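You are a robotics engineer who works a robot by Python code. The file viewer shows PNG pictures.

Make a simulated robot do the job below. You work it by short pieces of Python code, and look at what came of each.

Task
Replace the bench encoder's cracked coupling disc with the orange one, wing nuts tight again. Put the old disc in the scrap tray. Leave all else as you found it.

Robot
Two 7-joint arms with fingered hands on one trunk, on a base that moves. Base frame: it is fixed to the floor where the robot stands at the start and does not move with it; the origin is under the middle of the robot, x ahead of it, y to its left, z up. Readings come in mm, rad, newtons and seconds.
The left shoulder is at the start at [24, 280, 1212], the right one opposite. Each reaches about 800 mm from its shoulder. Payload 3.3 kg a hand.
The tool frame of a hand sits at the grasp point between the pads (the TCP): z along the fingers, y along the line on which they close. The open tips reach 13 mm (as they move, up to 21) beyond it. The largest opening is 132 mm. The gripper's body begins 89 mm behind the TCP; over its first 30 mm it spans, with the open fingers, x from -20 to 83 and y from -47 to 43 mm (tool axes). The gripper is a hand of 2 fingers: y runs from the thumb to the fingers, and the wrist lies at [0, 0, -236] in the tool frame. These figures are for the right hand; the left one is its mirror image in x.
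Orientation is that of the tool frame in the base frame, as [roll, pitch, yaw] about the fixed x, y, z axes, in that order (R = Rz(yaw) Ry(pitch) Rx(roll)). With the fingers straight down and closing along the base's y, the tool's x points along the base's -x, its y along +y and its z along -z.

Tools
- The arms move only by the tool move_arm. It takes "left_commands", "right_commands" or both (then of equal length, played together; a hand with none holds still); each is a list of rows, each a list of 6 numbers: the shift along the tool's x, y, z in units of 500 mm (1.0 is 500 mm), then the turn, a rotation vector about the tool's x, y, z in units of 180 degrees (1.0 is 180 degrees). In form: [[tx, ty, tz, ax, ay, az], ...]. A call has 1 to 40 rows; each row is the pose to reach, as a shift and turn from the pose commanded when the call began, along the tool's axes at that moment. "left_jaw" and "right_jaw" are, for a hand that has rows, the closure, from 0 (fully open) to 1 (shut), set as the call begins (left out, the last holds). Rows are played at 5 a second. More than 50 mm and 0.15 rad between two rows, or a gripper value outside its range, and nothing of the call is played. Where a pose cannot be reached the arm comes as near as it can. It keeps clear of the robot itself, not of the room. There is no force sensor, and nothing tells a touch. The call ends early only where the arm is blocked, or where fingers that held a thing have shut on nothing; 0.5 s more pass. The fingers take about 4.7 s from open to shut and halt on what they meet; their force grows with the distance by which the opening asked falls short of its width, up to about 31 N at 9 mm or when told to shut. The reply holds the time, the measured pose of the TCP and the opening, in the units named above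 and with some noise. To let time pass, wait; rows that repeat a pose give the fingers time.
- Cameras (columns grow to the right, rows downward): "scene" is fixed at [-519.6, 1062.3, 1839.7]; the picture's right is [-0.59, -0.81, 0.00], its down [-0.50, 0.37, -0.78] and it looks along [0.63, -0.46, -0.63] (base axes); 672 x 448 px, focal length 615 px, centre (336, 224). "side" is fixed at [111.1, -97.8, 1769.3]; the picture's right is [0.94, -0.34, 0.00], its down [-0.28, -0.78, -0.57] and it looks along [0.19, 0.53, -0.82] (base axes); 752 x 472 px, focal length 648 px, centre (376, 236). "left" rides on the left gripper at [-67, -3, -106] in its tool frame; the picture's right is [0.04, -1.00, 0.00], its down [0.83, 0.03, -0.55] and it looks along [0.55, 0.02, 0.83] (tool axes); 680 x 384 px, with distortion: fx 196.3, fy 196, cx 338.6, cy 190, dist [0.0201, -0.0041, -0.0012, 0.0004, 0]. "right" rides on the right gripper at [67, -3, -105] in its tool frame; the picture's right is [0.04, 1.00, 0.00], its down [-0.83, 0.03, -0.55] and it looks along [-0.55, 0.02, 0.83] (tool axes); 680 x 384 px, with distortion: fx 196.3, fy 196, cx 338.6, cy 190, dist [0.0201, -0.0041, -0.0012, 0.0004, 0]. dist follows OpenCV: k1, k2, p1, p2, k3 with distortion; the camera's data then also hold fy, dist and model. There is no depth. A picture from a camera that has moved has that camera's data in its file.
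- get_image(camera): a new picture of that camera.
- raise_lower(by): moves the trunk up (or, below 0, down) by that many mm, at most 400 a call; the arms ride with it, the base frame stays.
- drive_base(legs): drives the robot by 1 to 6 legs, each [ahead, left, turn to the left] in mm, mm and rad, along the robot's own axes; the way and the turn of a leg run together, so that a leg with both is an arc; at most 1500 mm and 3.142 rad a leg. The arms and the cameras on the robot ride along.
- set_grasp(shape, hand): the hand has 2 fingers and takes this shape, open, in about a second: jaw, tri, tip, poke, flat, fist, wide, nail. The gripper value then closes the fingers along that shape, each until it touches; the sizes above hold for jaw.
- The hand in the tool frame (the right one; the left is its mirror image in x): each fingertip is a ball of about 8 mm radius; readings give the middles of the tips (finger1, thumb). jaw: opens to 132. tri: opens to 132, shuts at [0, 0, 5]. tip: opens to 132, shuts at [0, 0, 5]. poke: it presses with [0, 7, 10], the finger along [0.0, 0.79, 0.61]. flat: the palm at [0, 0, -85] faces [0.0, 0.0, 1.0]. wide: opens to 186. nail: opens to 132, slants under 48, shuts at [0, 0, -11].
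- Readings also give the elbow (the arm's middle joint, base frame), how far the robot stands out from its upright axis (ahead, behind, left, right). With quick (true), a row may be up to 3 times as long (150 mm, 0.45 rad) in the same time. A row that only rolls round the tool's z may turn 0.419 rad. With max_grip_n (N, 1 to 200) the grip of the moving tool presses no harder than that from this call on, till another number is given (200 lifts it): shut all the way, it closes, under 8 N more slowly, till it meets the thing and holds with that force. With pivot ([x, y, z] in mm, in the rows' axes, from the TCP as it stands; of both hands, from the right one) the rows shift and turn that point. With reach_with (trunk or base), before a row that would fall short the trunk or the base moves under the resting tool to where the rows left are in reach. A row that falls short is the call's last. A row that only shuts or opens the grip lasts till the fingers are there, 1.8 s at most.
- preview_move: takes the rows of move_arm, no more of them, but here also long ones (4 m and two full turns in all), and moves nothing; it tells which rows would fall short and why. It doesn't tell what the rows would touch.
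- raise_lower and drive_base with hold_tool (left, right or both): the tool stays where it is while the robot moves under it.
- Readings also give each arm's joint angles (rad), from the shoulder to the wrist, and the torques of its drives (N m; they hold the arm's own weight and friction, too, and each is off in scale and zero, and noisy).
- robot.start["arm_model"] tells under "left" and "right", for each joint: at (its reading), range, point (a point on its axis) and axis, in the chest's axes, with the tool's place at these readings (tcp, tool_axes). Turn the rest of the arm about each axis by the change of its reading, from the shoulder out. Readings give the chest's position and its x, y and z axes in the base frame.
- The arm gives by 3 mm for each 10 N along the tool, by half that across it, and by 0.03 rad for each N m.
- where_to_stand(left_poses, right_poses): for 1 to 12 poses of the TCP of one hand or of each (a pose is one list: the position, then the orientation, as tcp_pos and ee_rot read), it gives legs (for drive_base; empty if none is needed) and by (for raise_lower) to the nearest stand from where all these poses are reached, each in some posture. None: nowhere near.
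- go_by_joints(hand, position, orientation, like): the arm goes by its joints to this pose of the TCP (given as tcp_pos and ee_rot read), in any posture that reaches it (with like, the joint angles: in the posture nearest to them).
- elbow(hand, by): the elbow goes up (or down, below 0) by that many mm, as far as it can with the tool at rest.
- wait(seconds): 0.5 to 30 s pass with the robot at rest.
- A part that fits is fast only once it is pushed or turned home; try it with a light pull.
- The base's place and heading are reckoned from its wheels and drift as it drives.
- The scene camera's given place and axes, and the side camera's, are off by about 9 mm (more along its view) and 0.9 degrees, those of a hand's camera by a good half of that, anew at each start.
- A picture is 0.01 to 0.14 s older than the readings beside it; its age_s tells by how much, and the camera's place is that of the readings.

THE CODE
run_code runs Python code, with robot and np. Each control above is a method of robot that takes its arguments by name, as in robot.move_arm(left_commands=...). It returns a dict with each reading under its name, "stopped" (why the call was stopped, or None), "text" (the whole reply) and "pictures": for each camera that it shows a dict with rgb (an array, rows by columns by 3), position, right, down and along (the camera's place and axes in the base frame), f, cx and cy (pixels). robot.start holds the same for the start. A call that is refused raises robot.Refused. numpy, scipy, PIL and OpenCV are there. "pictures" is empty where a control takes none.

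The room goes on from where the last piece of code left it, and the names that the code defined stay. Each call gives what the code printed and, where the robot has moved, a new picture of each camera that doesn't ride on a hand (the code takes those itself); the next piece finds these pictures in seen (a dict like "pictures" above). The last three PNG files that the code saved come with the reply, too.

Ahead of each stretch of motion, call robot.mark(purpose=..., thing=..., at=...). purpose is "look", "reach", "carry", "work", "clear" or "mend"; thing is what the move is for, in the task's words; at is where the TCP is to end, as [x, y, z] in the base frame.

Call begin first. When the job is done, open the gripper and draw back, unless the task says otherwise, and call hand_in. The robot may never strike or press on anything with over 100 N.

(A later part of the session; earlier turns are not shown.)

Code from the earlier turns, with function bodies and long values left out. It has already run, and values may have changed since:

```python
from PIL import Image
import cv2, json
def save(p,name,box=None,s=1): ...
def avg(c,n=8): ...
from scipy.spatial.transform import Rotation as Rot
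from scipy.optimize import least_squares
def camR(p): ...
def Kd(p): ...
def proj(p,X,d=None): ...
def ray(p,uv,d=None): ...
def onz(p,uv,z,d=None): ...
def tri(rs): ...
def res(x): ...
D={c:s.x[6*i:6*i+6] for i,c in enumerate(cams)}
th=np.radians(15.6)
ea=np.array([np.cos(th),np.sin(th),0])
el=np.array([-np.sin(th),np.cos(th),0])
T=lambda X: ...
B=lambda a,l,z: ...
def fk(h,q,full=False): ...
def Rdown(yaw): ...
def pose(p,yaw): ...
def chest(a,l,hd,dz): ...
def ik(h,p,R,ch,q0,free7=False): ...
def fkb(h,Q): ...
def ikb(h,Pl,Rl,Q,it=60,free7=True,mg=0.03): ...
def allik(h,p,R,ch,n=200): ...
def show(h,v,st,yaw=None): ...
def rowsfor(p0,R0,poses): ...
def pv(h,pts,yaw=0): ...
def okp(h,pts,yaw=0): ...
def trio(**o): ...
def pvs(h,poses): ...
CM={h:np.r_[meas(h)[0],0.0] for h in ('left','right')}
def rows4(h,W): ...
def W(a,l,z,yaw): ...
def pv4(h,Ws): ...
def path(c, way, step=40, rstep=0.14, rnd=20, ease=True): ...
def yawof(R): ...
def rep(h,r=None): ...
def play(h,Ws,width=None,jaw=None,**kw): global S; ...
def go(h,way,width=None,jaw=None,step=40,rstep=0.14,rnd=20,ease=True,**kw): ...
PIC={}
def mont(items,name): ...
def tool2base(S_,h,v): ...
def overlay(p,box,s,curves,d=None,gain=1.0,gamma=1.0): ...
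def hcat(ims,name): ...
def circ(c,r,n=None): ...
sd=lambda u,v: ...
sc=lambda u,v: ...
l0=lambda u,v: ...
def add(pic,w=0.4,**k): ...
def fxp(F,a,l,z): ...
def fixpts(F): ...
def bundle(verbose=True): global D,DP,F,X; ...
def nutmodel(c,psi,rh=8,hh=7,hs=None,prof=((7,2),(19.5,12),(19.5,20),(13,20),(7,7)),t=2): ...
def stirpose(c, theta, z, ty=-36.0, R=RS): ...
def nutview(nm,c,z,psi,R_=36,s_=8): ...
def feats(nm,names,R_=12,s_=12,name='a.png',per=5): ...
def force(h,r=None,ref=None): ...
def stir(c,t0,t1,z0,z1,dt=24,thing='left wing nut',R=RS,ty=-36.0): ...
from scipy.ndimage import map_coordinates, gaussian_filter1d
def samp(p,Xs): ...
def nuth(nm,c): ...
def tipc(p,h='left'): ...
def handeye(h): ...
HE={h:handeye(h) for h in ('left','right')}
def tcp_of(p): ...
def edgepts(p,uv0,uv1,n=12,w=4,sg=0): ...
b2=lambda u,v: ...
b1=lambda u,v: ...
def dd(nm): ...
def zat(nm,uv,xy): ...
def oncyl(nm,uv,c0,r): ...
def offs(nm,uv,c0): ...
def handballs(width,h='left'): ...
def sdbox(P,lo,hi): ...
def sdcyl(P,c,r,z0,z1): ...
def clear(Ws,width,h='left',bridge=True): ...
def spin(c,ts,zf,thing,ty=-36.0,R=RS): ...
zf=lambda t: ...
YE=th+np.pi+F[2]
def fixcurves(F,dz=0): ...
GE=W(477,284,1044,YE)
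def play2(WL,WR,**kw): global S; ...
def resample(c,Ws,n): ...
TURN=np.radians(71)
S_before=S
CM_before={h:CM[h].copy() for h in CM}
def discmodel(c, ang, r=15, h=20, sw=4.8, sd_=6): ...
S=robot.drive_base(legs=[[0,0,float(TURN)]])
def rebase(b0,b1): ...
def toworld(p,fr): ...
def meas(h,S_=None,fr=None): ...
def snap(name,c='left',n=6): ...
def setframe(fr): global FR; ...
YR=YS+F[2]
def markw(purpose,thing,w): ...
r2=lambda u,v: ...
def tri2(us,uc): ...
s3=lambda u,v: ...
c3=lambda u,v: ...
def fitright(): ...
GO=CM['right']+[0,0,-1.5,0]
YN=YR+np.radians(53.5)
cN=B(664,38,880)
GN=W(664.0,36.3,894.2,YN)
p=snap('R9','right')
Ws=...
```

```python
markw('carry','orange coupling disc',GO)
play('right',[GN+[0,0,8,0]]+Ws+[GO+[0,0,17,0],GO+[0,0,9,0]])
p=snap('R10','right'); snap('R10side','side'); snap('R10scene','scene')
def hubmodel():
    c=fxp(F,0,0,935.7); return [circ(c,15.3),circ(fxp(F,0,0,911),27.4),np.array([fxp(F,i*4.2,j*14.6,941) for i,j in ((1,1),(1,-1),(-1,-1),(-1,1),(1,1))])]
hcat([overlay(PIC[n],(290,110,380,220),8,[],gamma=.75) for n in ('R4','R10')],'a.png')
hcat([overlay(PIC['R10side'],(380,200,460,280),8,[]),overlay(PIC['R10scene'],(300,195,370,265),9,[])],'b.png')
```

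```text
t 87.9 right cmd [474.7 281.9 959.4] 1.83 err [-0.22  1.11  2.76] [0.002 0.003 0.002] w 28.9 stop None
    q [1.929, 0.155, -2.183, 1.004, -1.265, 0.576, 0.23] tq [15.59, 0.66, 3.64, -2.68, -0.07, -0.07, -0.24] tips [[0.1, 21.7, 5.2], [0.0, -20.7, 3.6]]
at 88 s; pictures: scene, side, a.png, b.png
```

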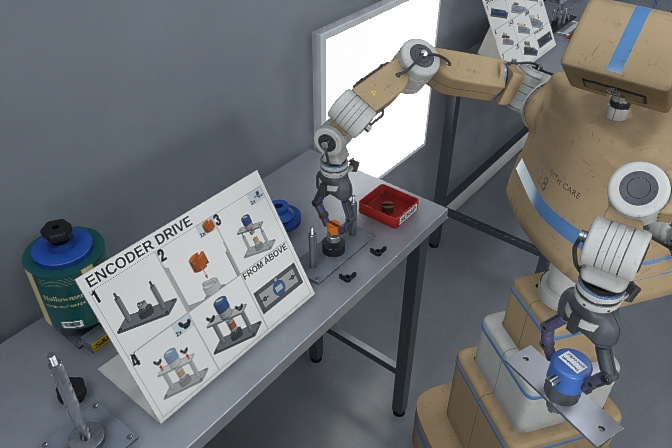

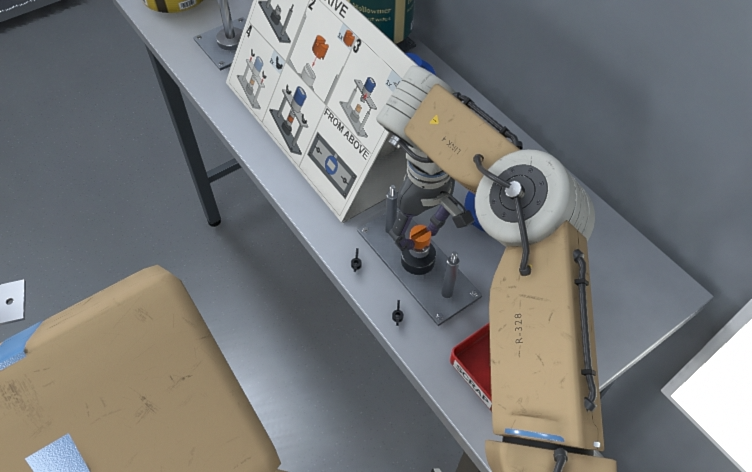

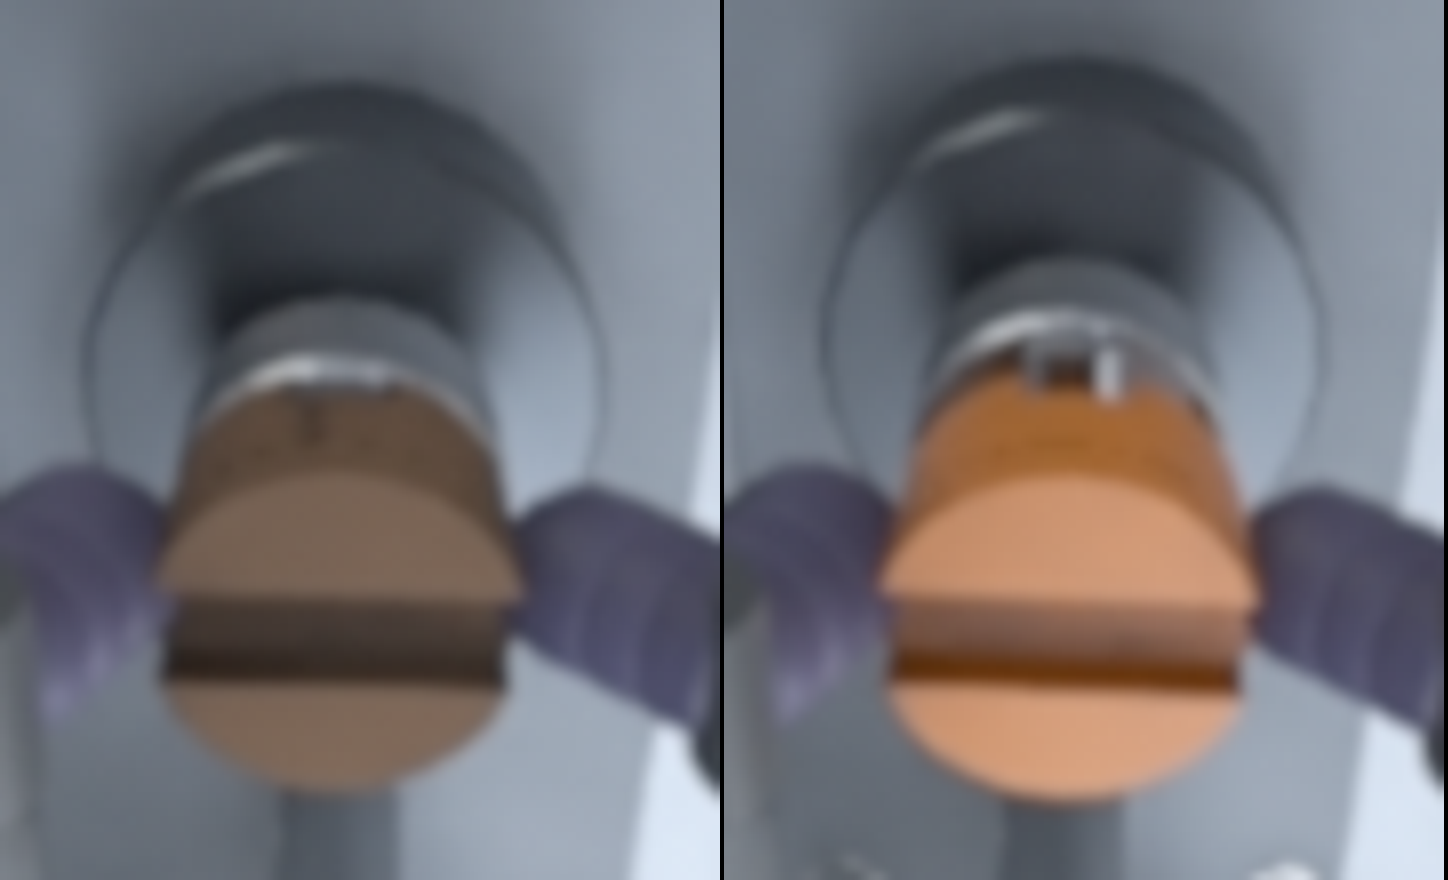

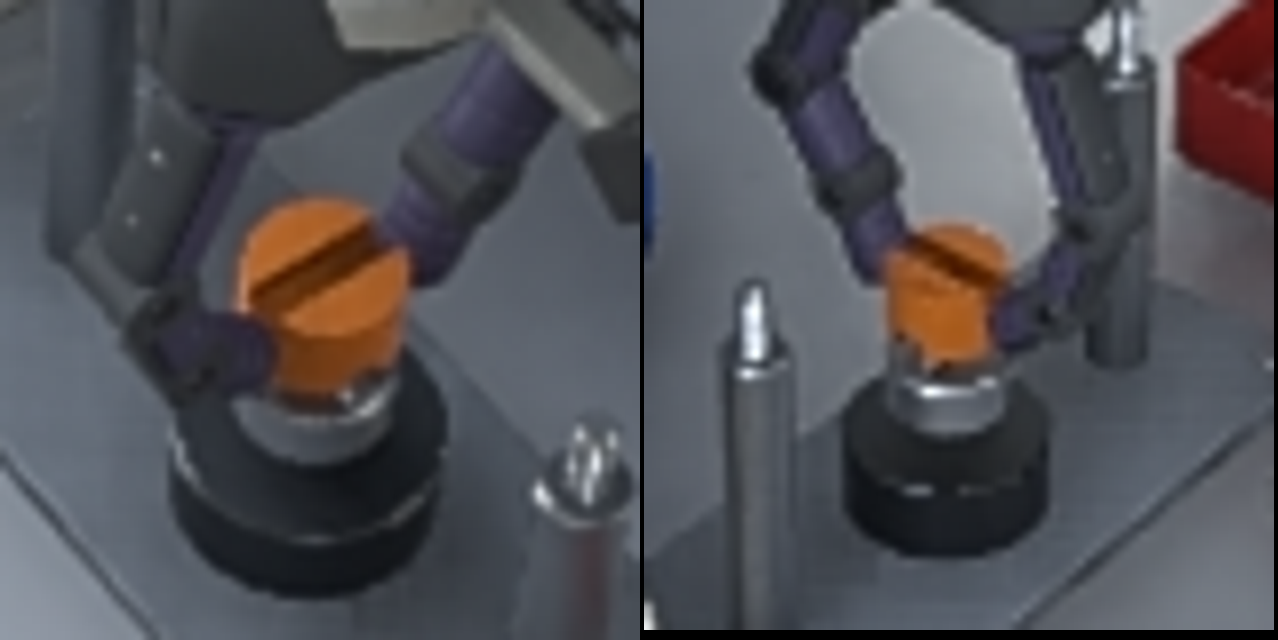

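```python
G2=GO+W(0,-0.7,0,0.01)
markw('work','orange coupling disc',G2)
play('right',[G2+[0,0,z,0] for z in (6,3,0.5,-1.5)])
p=snap('R11','right'); snap('R11side','side'); snap('R11scene','scene')
hcat([overlay(PIC[n],(295,125,370,215),6.5,[],gamma=.75) for n in ('R3','R4','R11')],'a.png')
hcat([overlay(PIC[n],(400,220,440,280),9,[]) for n in ('R3side','R11side')]+[overlay(PIC[n],(316,215,352,262),11,[]) for n in ('R3scene','R11scene')],'b.png')
```

```text
t 89.0 right cmd [474.7 281.2 948.9] 1.84 err [0.31 0.47 2.66] [0.    0.003 0.002] w 28.9 stop None
    q [1.908, 0.159, -2.18, 1.011, -1.25, 0.555, 0.234] tq [14.34, -0.23, 3.74, -2.85, 0.16, 0.31, -0.21] tips [[-0.3, 20.6, 4.6], [0.0, -20.7, 3.6]]
at 89 s; pictures: scene, side, a.png, b.png
```

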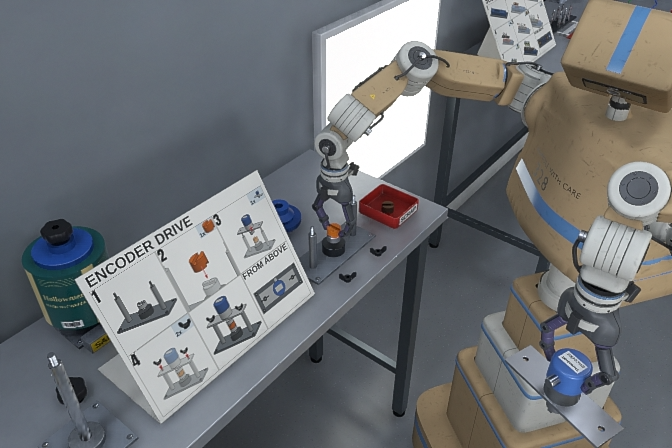

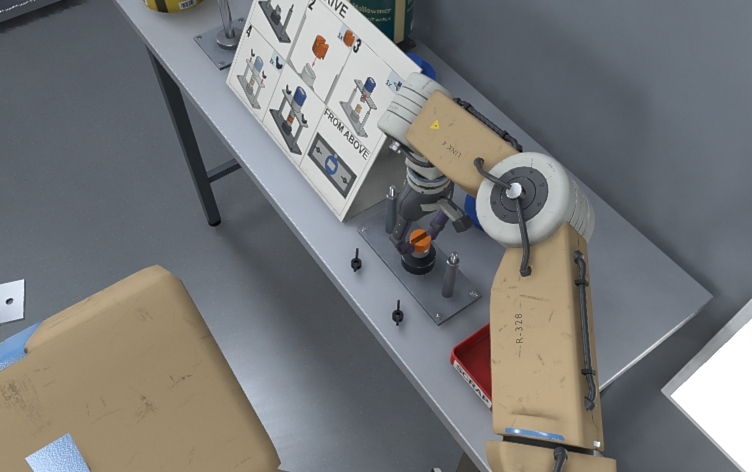

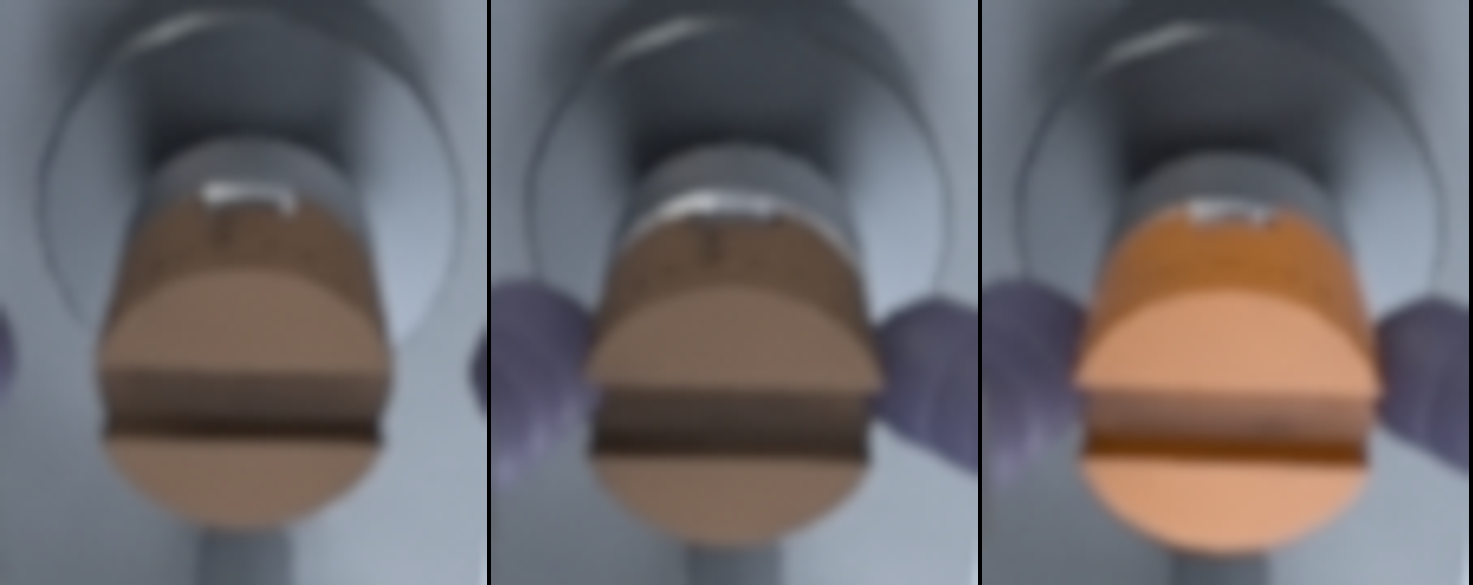

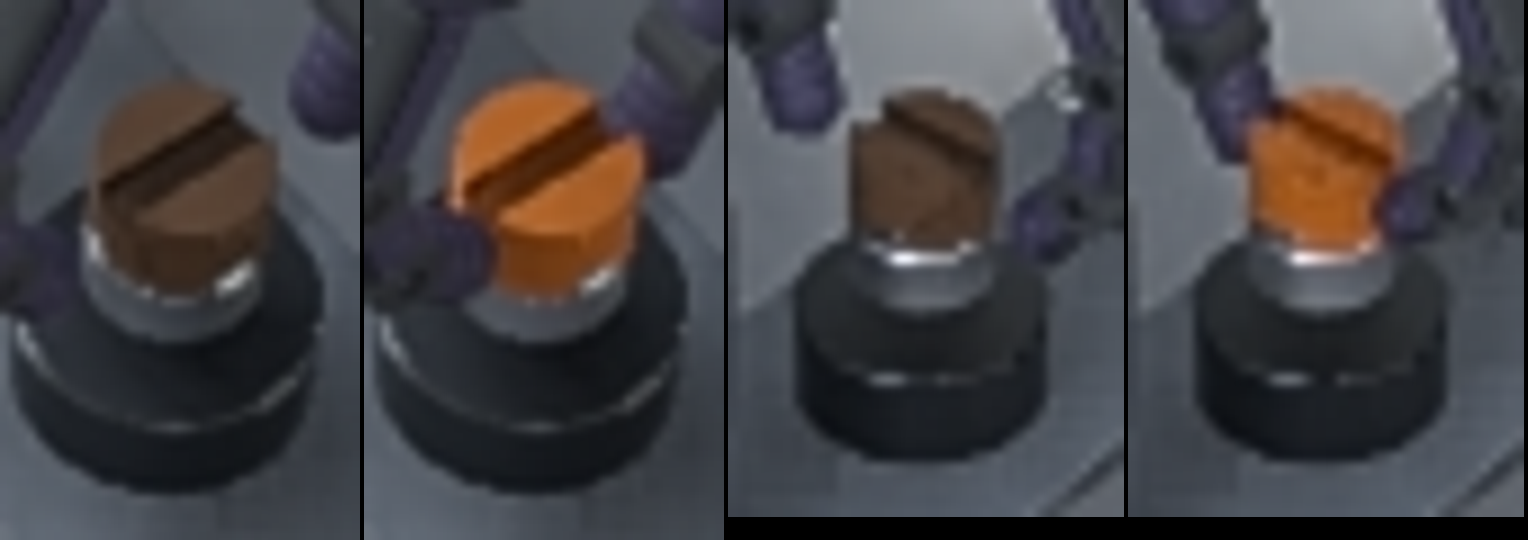

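```python
markw('clear','orange coupling disc',CM['right'])
play('right',[CM['right']],width=48)
p=snap('R12','right'); snap('R12side','side'); snap('R12scene','scene')
hcat([overlay(PIC[n],(295,125,370,215),8,[],gamma=.75) for n in ('R3','R12')],'a.png')
hcat([overlay(PIC[n],(400,220,440,280),9,[]) for n in ('R3side','R12side')]+[overlay(PIC[n],(316,215,352,262),11,[]) for n in ('R3scene','R12scene')],'b.png')
```

```text
t 90.2 right cmd [474.7 281.2 948.9] 1.84 err [-1.1   1.08  2.86] [0.    0.003 0.002] w 48.8 stop None
    q [1.908, 0.161, -2.178, 1.016, -1.25, 0.552, 0.236] tq [15.42, 0.49, 3.26, -2.8, -0.09, -0.01, -0.26] tips [[0.9, 32.6, 5.4], [-0.2, -33.0, 3.6]]
at 90 s; pictures: scene, side, a.png, b.png
```

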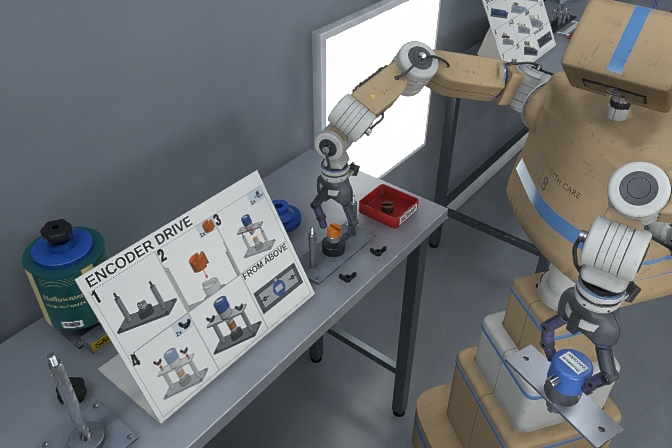

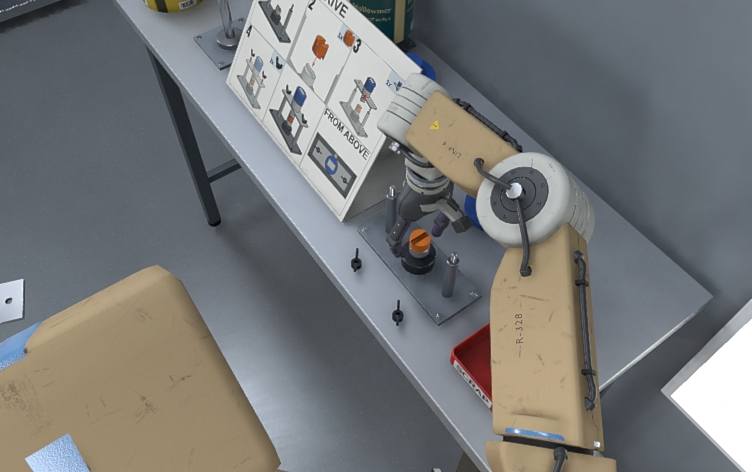

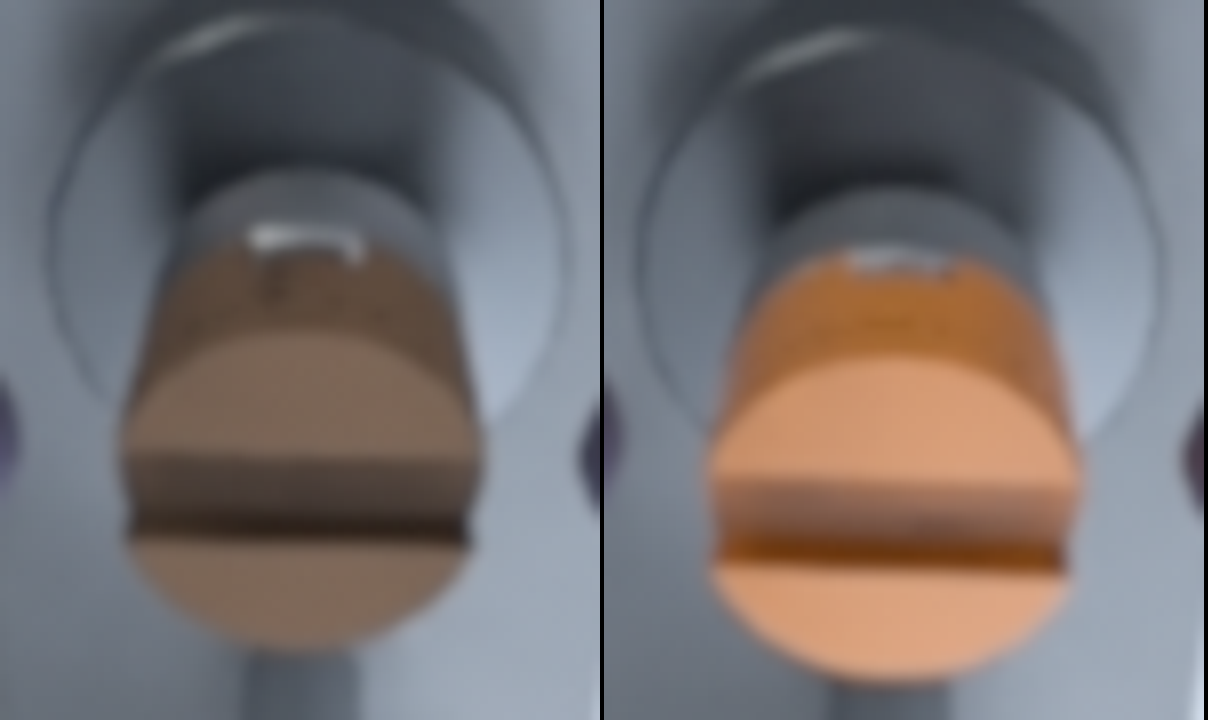

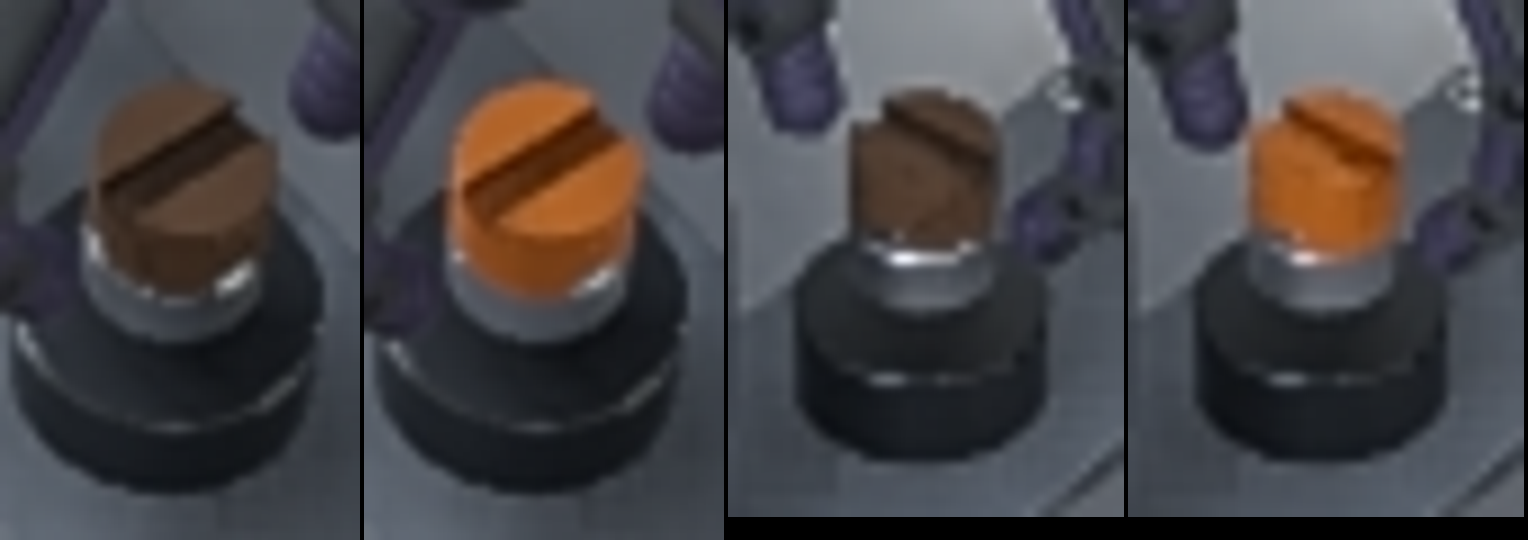

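```python
Ws=path(CM['right'],[CM['right']+[0,0,95,0],W(426,221,1130,YR)],rnd=35); clear(Ws,80,'right',False); pv4('right',Ws)
markw('clear','orange coupling disc',Ws[-1])
play('right',Ws,jaw=0)
snap('R13','right'); b0=S['robot x, y, heading']
markw('carry','encoder with its bridge plate',W(415,284,1112,YE))
S=robot.drive_base(legs=[[0,0,-float(TURN)]]); print(S['text'])
p=snap('E6'); snap('E6side','side'); snap('E6scene','scene')
Image.fromarray(np.concatenate([overlay(PIC[n],(0,0,680,300),2,[]) for n in ('E5','E6')],0)).save('a.png')
```

```text
{'board': 114.4, 'posts': 69.4, 'studs': 56.7, 'cone': 64.6, 'tray': 146.3}
every row is in reach
t 92.1 right cmd [ 426.  221. 1130.] 1.835 err [0.32 1.2  2.17] [ 0.     0.002 -0.002] w 131.1 stop None
    q [2.464, 0.204, -2.271, 1.388, -1.309, 0.915, 0.387] tq [11.23, 0.32, 2.92, -3.95, -0.17, 0.05, -0.27] tips [[-0.5, 74.4, 5.3], [0.8, -74.5, 5.5]]
time_s: 95.4
left_tcp_pos: [330.0, 378.9, 1112.7]
left_ee_rot: [3.141, 0.001, 0.245]
left_width: 50.0
left_shape: jaw
left_fingertips: [[0.2, 32.0, 3.7], [-0.3, -33.7, 5.0]]
left_joint angles: [-0.278, 2.417, 0.555, 1.969, -1.288, 0.763, 1.148]
left_joint torques: [10.03, 5.34, 4.64, -3.43, -0.08, -0.02, 0.02]
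left_elbow: [122.3, 460.7, 1423.3]
right_tcp_pos: [424.5, -226.6, 1132.1]
right_ee_rot: [3.138, 0.0, -2.553]
right_width: 131.1
right_shape: jaw
right_fingertips: [[-0.5, 74.4, 5.3], [0.8, -74.5, 5.5]]
right_joint angles: [2.464, 0.204, -2.271, 1.388, -1.309, 0.915, 0.387]
right_joint torques: [11.29, 0.03, 2.96, -4.0, -0.08, 0.0, -0.25]
right_elbow: [218.2, -322.4, 1421.6]
trunk travel left (down, up): [-493.0, 268.0]
robot x, y, heading: [2.4, 2.5, -0.018]
stands out: [484.0, 280.0, 539.0, 391.0]
chest position: [10.1, 1.7, 1211.0]
chest axes: [[0.9995, -0.0182, -0.025], [0.0181, 0.9998, -0.0008], [0.025, 0.0004, 0.9997]]
at 95 s; pictures: scene, side, a.png
```

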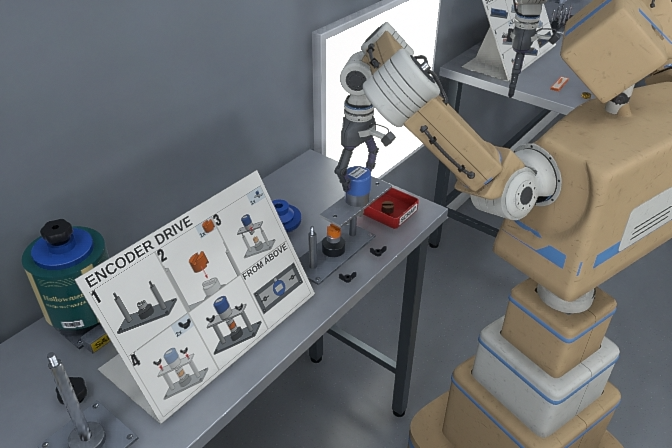

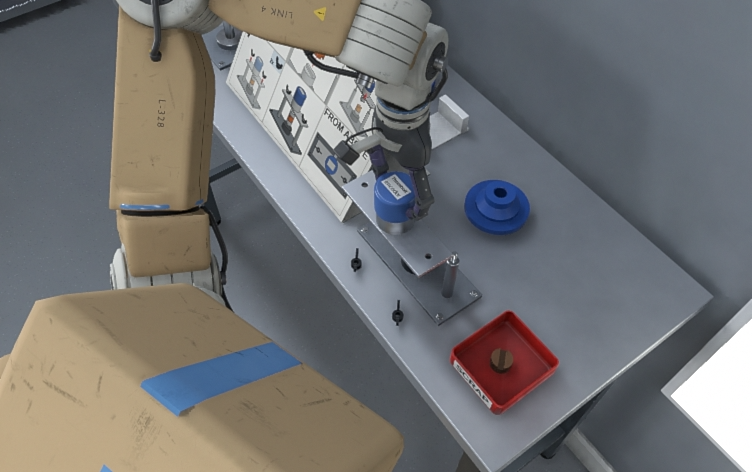

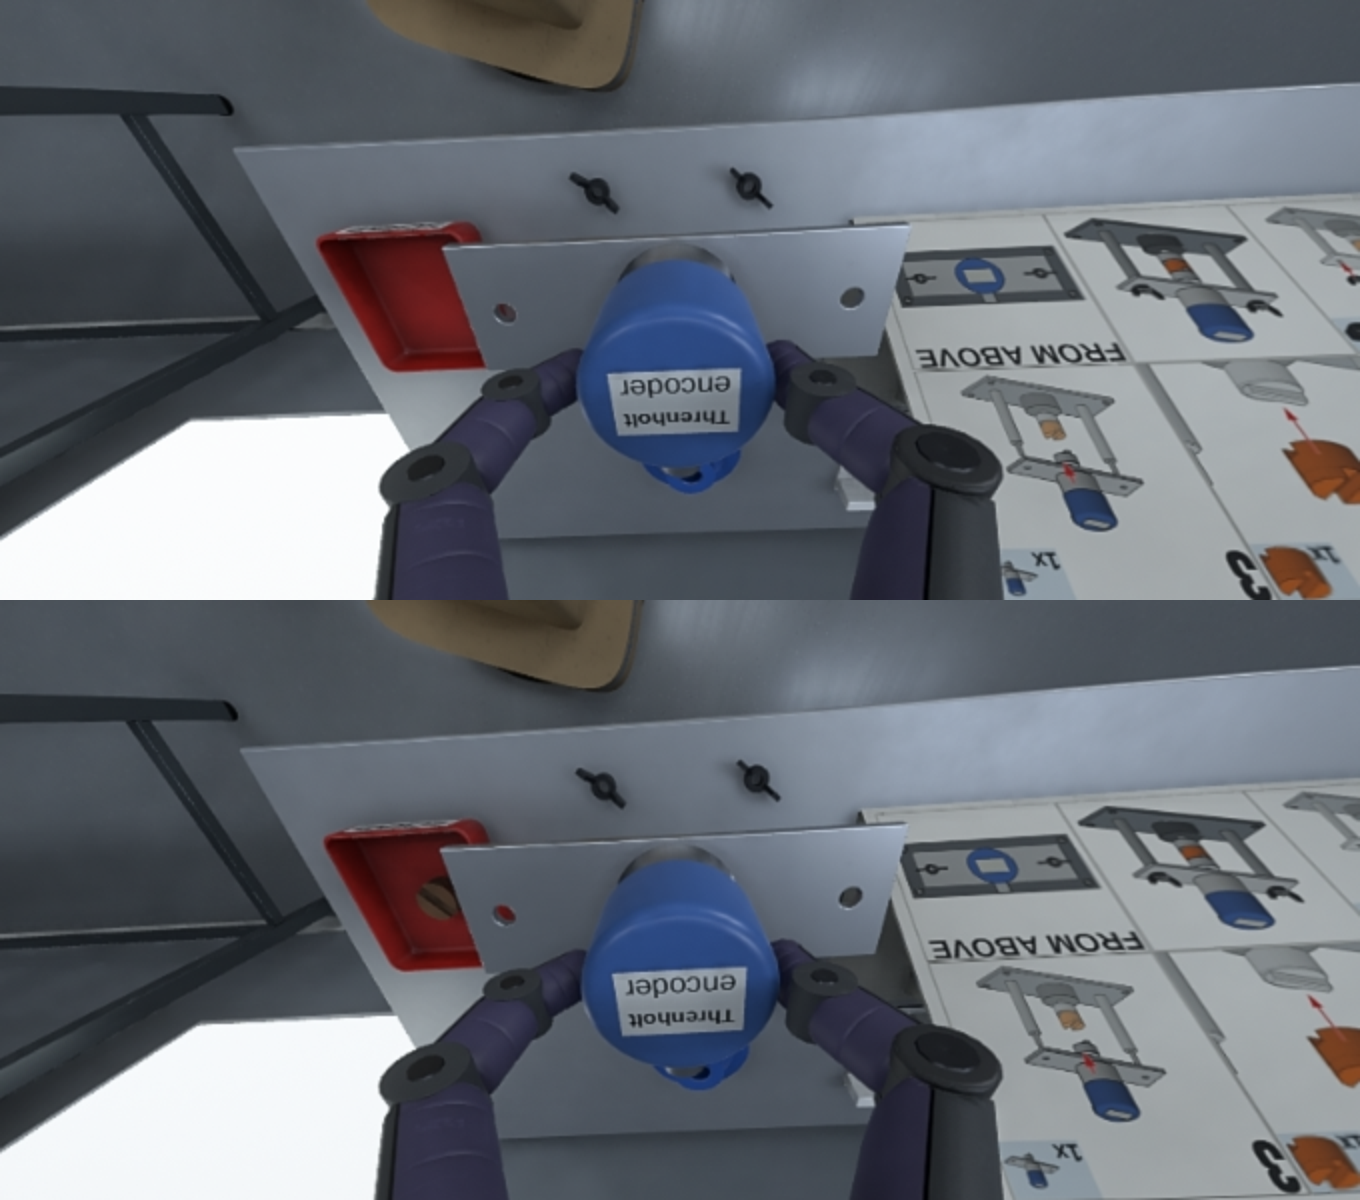

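```python
def grid(items,name,R_=10,s_=10,per=7):
    ims=[]
    for nm,uv in items:
        u,v=np.round(uv).astype(int); im=overlay(PIC[nm],(u-R_,v-R_,u+R_,v+R_),s_,[],gamma=.8)
        cv2.drawMarker(im,tuple(((np.array(uv)-[u-R_,v-R_])*s_).round().astype(int).tolist()),(0,255,0),cv2.MARKER_CROSS,10,1); ims.append(np.pad(im,((0,4),(0,4),(0,0))))
    while len(ims)%per: ims.append(0*ims[0])
    Image.fromarray(np.concatenate([np.concatenate(ims[i:i+per],1) for i in range(0,len(ims),per)],0)).save(name)
# edge-based fit of the bridge: points on its edges, in its own frame (a,l,z about the plate's top centre)
def bridge_pts():
    P=[];Tn=[]
    def seg(a,b,n):
        a=np.array(a,float);b=np.array(b,float)
        for t in np.linspace(0,1,n): P.append(a+t*(b-a)); Tn.append((b-a)/np.linalg.norm(b-a))
    hw,hl=F[5],F[4]; zl=1061.6-F[3]
    seg((-hw,-hl+3,0),(-hw,hl-3,0),40); seg((-hw+3,-hl,0),(hw-6,-hl,0),14); seg((-hw+3,hl,0),(hw-3,hl,0),14); seg((hw,70,0),(hw,hl-3,0),6)
    seg((-11,-16,zl),(-11,16,zl),12); seg((11,-16,zl),(11,16,zl),12); seg((-9,-18,zl),(9,-18,zl),10); seg((-9,18,zl),(9,18,zl),10)
    return np.array(P),np.array(Tn)
BP,BT=bridge_pts(); RF=Rot.from_euler('z',th+F[2]).as_matrix(); OF=fxp(F,0,0,F[3])
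def bw(x,P): return OF+(Rot.from_rotvec(x[3:]).apply(P)+x[:3])@RF.T
def edgefit(p,d,x0,BP,BT,bias=None,ws=(4,2.5,2,2)):
    x=np.array(x0,float); G=p['rgb']
    for w in ws:
        uv=proj(p,bw(x,BP),d); t=proj(p,bw(x,BP+.1*BT),d)-uv; t/=np.linalg.norm(t,axis=1,keepdims=True); n=np.c_[-t[:,1],t[:,0]]; s=np.arange(-w-1,w+1,.05)
        g=0
        for ch_ in range(3):
            I=np.mean([map_coordinates(G[...,ch_],[uv[:,1,None]+k*t[:,1,None]+s*n[:,1,None]-.5,uv[:,0,None]+k*t[:,0,None]+s*n[:,0,None]-.5],order=1) for k in (-1,0,1)],0)
            g=g+gaussian_filter1d(I,12,axis=1,order=1)**2
        g[:,np.abs(s)>w]=0; o=s[g.argmax(1)]; obs=uv+n*o[:,None]; b=0 if bias is None else bias
        f=lambda x:((obs-proj(p,bw(x,BP),d))*n).sum(1)-b
        x=least_squares(f,x,loss='cauchy',f_scale=.3,x_scale='jac').x
    return x,f(x)
def nominal(nm,w,Rt=None):
    # the picture with its camera placed by the commanded pose
    p=dict(PIC[nm]); R=Rdown(w[3]) if Rt is None else Rt; Rc=R@HE['left'][1]
    p['position']=np.array(w[:3])+[0,0,1.2]+R@np.array([-67,-3,-105.6]); p['right'],p['down'],p['along']=Rc.T; return p
for n in ('E2','E3','E4','E5','E6'):
    x,r_=edgefit(nominal(n,GE),D['left'],np.zeros(6),BP,BT); print(n,x[:3].round(2),np.degrees(x[3:]).round(2),np.median(np.abs(r_)).round(2))
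p=nominal('E6',GE)
def bcurves(x): 
    zl=1061.6-F[3]; t=np.linspace(0,2*np.pi,30)
    return [bw(x,np.array([(i*a,j*b,z) for i,j in ((1,1),(1,-1),(-1,-1),(-1,1),(1,1))])) for a,b,z in ((F[5],F[4],0),(11,18,zl))]+[bw(x,np.c_[4.8*np.cos(t),sg*F[6]+4.8*np.sin(t),0*t]) for sg in (1,-1)]
hcat([overlay(p,(210,100,470,240),5.5,bcurves(x),D['left'])],'a.png')
hcat([overlay(PIC[n],(325,150,465,290),3,[]) for n in ('E5side','E6side')]+[overlay(PIC[n],(310,150,400,245),4,[]) for n in ('E5scene','E6scene')],'b.png')
```

```text
E2 [ 0.   1.7 -1. ] [-0.02  0.44  0.11] 0.19
E3 [-0.67  0.84  1.23] [0.1  0.49 0.03] 0.18
E4 [-0.57  0.83  1.05] [ 0.28  0.28 -0.03] 0.17
E5 [-0.41  0.85  1.32] [ 0.3  -0.02 -0.06] 0.11
E6 [-0.1   0.84  1.31] [-0.97 -0.35 -0.1 ] 0.15
at 95 s; pictures: a.png, b.png
```

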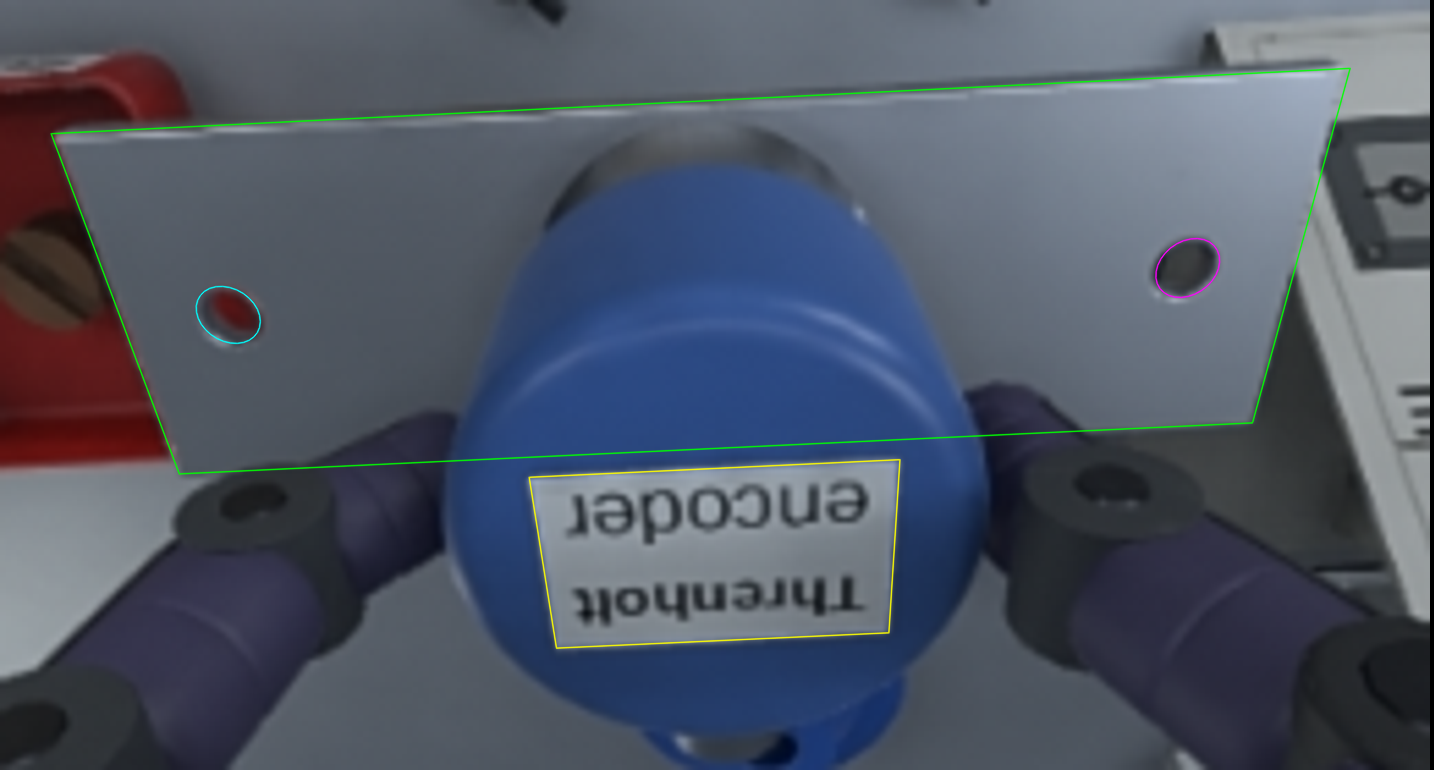

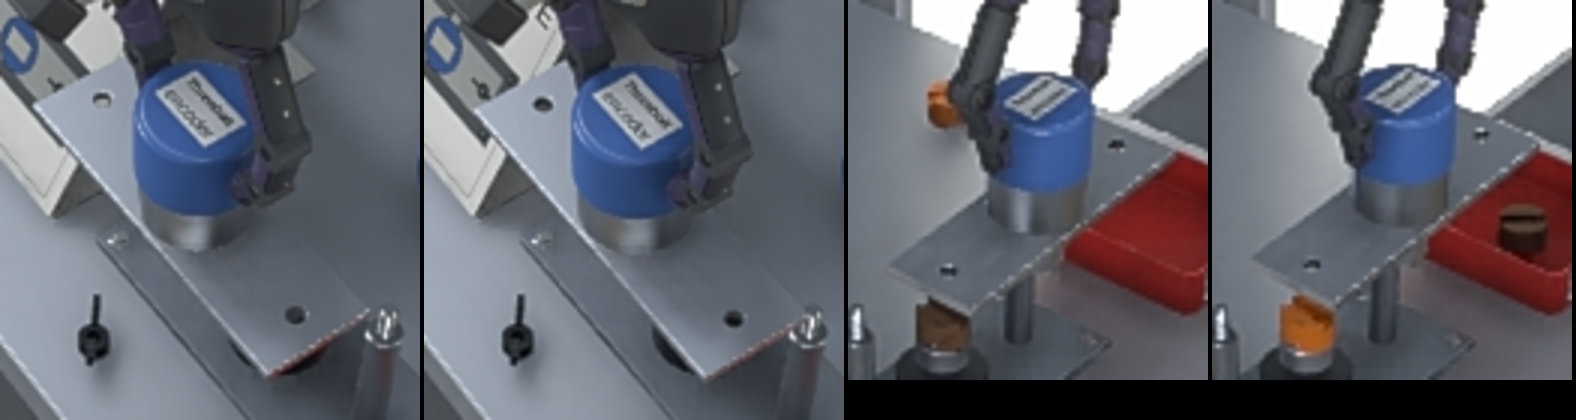

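```python
def gray(p): 
    g=np.log(p['rgb'].mean(2)+10).astype(np.float32); return g
def track(pa,pb,uv,R_=7,srch=12,uv2=None):
    # normalised cross-correlation on 4x enlarged patches
    uv=np.array(uv,float); uv2=uv if uv2 is None else np.array(uv2,float); k=4
    def patch(p,c,r):
        s=np.arange(-r*k,r*k+1)/k; return map_coordinates(gray(p),np.meshgrid(c[1]+s-.5,c[0]+s-.5,indexing='ij'),order=3,mode='nearest').astype(np.float32)
    m=cv2.matchTemplate(patch(pb,uv2,R_+srch),patch(pa,uv,R_),cv2.TM_CCOEFF_NORMED); i,j=np.unravel_index(m.argmax(),m.shape); o=np.array([j,i],float)
    if 0<i<m.shape[0]-1 and 0<j<m.shape[1]-1:
        o+=[.5*(m[i,j-1]-m[i,j+1])/(m[i,j-1]-2*m[i,j]+m[i,j+1]),.5*(m[i-1,j]-m[i+1,j])/(m[i-1,j]-2*m[i,j]+m[i+1,j])]
    return uv2+o/k-srch,m.max()
def onboard(p,uv):
    c,v=ray(p,uv,D['left']); n=-261*ea+np.array([0,0,151.]); return c+v*((B(420,0,886)-c)@n)/(v@n)
def offset(ref,new,w,fs,R_=7,srch=12,free_z=True):
    # where the hand stands in picture `new`, if it stood at w in picture `ref`
    pa=nominal(ref,w); Xs=np.array([onboard(pa,f[:2]) if f[2]=='b' else onz(pa,f[:2],f[2],D['left']) for f in fs])
    tr_=[track(PIC[ref],PIC[new],f[:2],R_,srch) for f in fs]; uv=np.array([t[0] for t in tr_])
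    f=lambda x:np.r_[(proj(nominal(new,w+W(*x)),Xs,D['left'])-uv).ravel(),x[2]*(.15 if free_z else 5)]
    s=least_squares(f,np.zeros(4),loss='soft_l1',f_scale=.3,x_scale='jac'); print('offset a,l,z,yaw',s.x.round(4),'res',s.fun.round(1),'ncc',np.round([t[1] for t in tr_],2)); return s.x
fs5=[(298,95,888),(374,93,888),(119,76,880),(162,120,908),(195,182,908),(490,138,'b'),(525,126,'b'),(539,148,'b'),(590,133,'b'),(526,214,'b'),(424,253,921)]
o=offset('E5','E6',CM_before['left'],fs5)
CM['left']=CM_before['left']+W(*o)
# frame so that the readings agree as they did before the turn
pb,Rb=meas('left',S_before,np.zeros(4)); pn_,Rn=meas('left',S,np.zeros(4)); dy=(yawof(Rb)+o[3]-yawof(Rn)+np.pi)%(2*np.pi)-np.pi
FR=np.r_[dy,pb+W(*o)[:3]-Rot.from_euler('z',dy).apply(pn_)]; print(FR); rep('left')
pr_,Rr_=meas('right'); CM['right']=np.r_[pr_-[0,0,2],yawof(Rr_)]
TILT=np.zeros(2)
def Rfull(w,t): return Rot.from_rotvec(t[0]*ea+t[1]*el).as_matrix()@Rdown(w[3])
def play6(Ws,tilt,width=None,jaw=None,**kw):
    global S,TILT
    n=len(Ws); ts=[TILT+(np.array(tilt)-TILT)*(k+1)/n for k in range(n)]
    a=dict(left_commands=rowsfor(CM['left'][:3],Rfull(CM['left'],TILT),[(w[:3],Rfull(w,t)) for w,t in zip(Ws,ts)]))
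    if width is not None: jaw=1-width/132
    if jaw is not None: a['left_jaw']=float(jaw)
    S=robot.move_arm(**a,**kw); CM['left']=np.array(Ws[-1],float); TILT=np.array(tilt,float); rep('left')
tl_=np.radians([1.05,0.7]); arm=np.array([0,0,-53.]); sh=Rot.from_rotvec(tl_[0]*ea+tl_[1]*el).apply(arm)-arm; print(T(sh))
GE2=GE-np.r_[sh,0]+W(-0.45,0,0,0.001)
Ws=path(CM['left'],[GE2+[0,0,58,0],GE2+[0,0,27,0]],rnd=22,step=20); pv4('left',Ws)
markw('carry','encoder with its bridge plate',GE2)
play6(Ws,tl_)
p=snap('E7'); snap('E7side','side'); snap('E7scene','scene')
hcat([overlay(PIC[n],(350,150,490,330),5,[]) for n in ('E4side','E7side')],'a.png')
hcat([overlay(PIC[n],(285,160,395,295),6.6,[]) for n in ('E4scene','E7scene')],'b.png')
```

```text
offset a,l,z,yaw [ 3.868 -5.623  0.195 -0.013] res [-0.1 -0.  -0.1  0.1 -0.  -0.1  0.1  0.  -0.1 -0.  -0.1  0.  -0.   0.1  0.1 -0.1  0.2  0.1 -0.1  0.1  0.2 -0.3  0. ] ncc [0.98 0.98 0.99 0.99 1.   0.99 0.99 1.   0.98 0.98 0.96]
[ 0.006 -0.551 -1.104  0.095]
t 95.4 left cmd [ 418.9  278.4 1112.2] 3.393 err [-1.5  -0.76  0.6 ] [-0.001  0.001 -0.001] w 50.0 stop None
    q [-0.278, 2.417, 0.555, 1.969, -1.288, 0.763, 1.148] tq [10.03, 5.34, 4.64, -3.43, -0.08, -0.02, 0.02] tips [[0.2, 32.0, 3.7], [-0.3, -33.7, 5.0]]
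[-0.647  0.971  0.013]
every row is in reach
t 97.6 left cmd [ 477.2  283.  1071. ] 3.407 err [-2.14  0.07  0.91] [0.018 0.017 0.003] w 50.3 stop None
    q [-0.504, 2.489, 0.497, 1.737, -1.19, 0.703, 1.056] tq [12.49, 5.82, 4.77, -3.73, -0.13, 0.08, -0.03] tips [[0.2, 32.0, 3.7], [-0.3, -33.7, 5.0]]
at 98 s; pictures: scene, side, a.png, b.png
```

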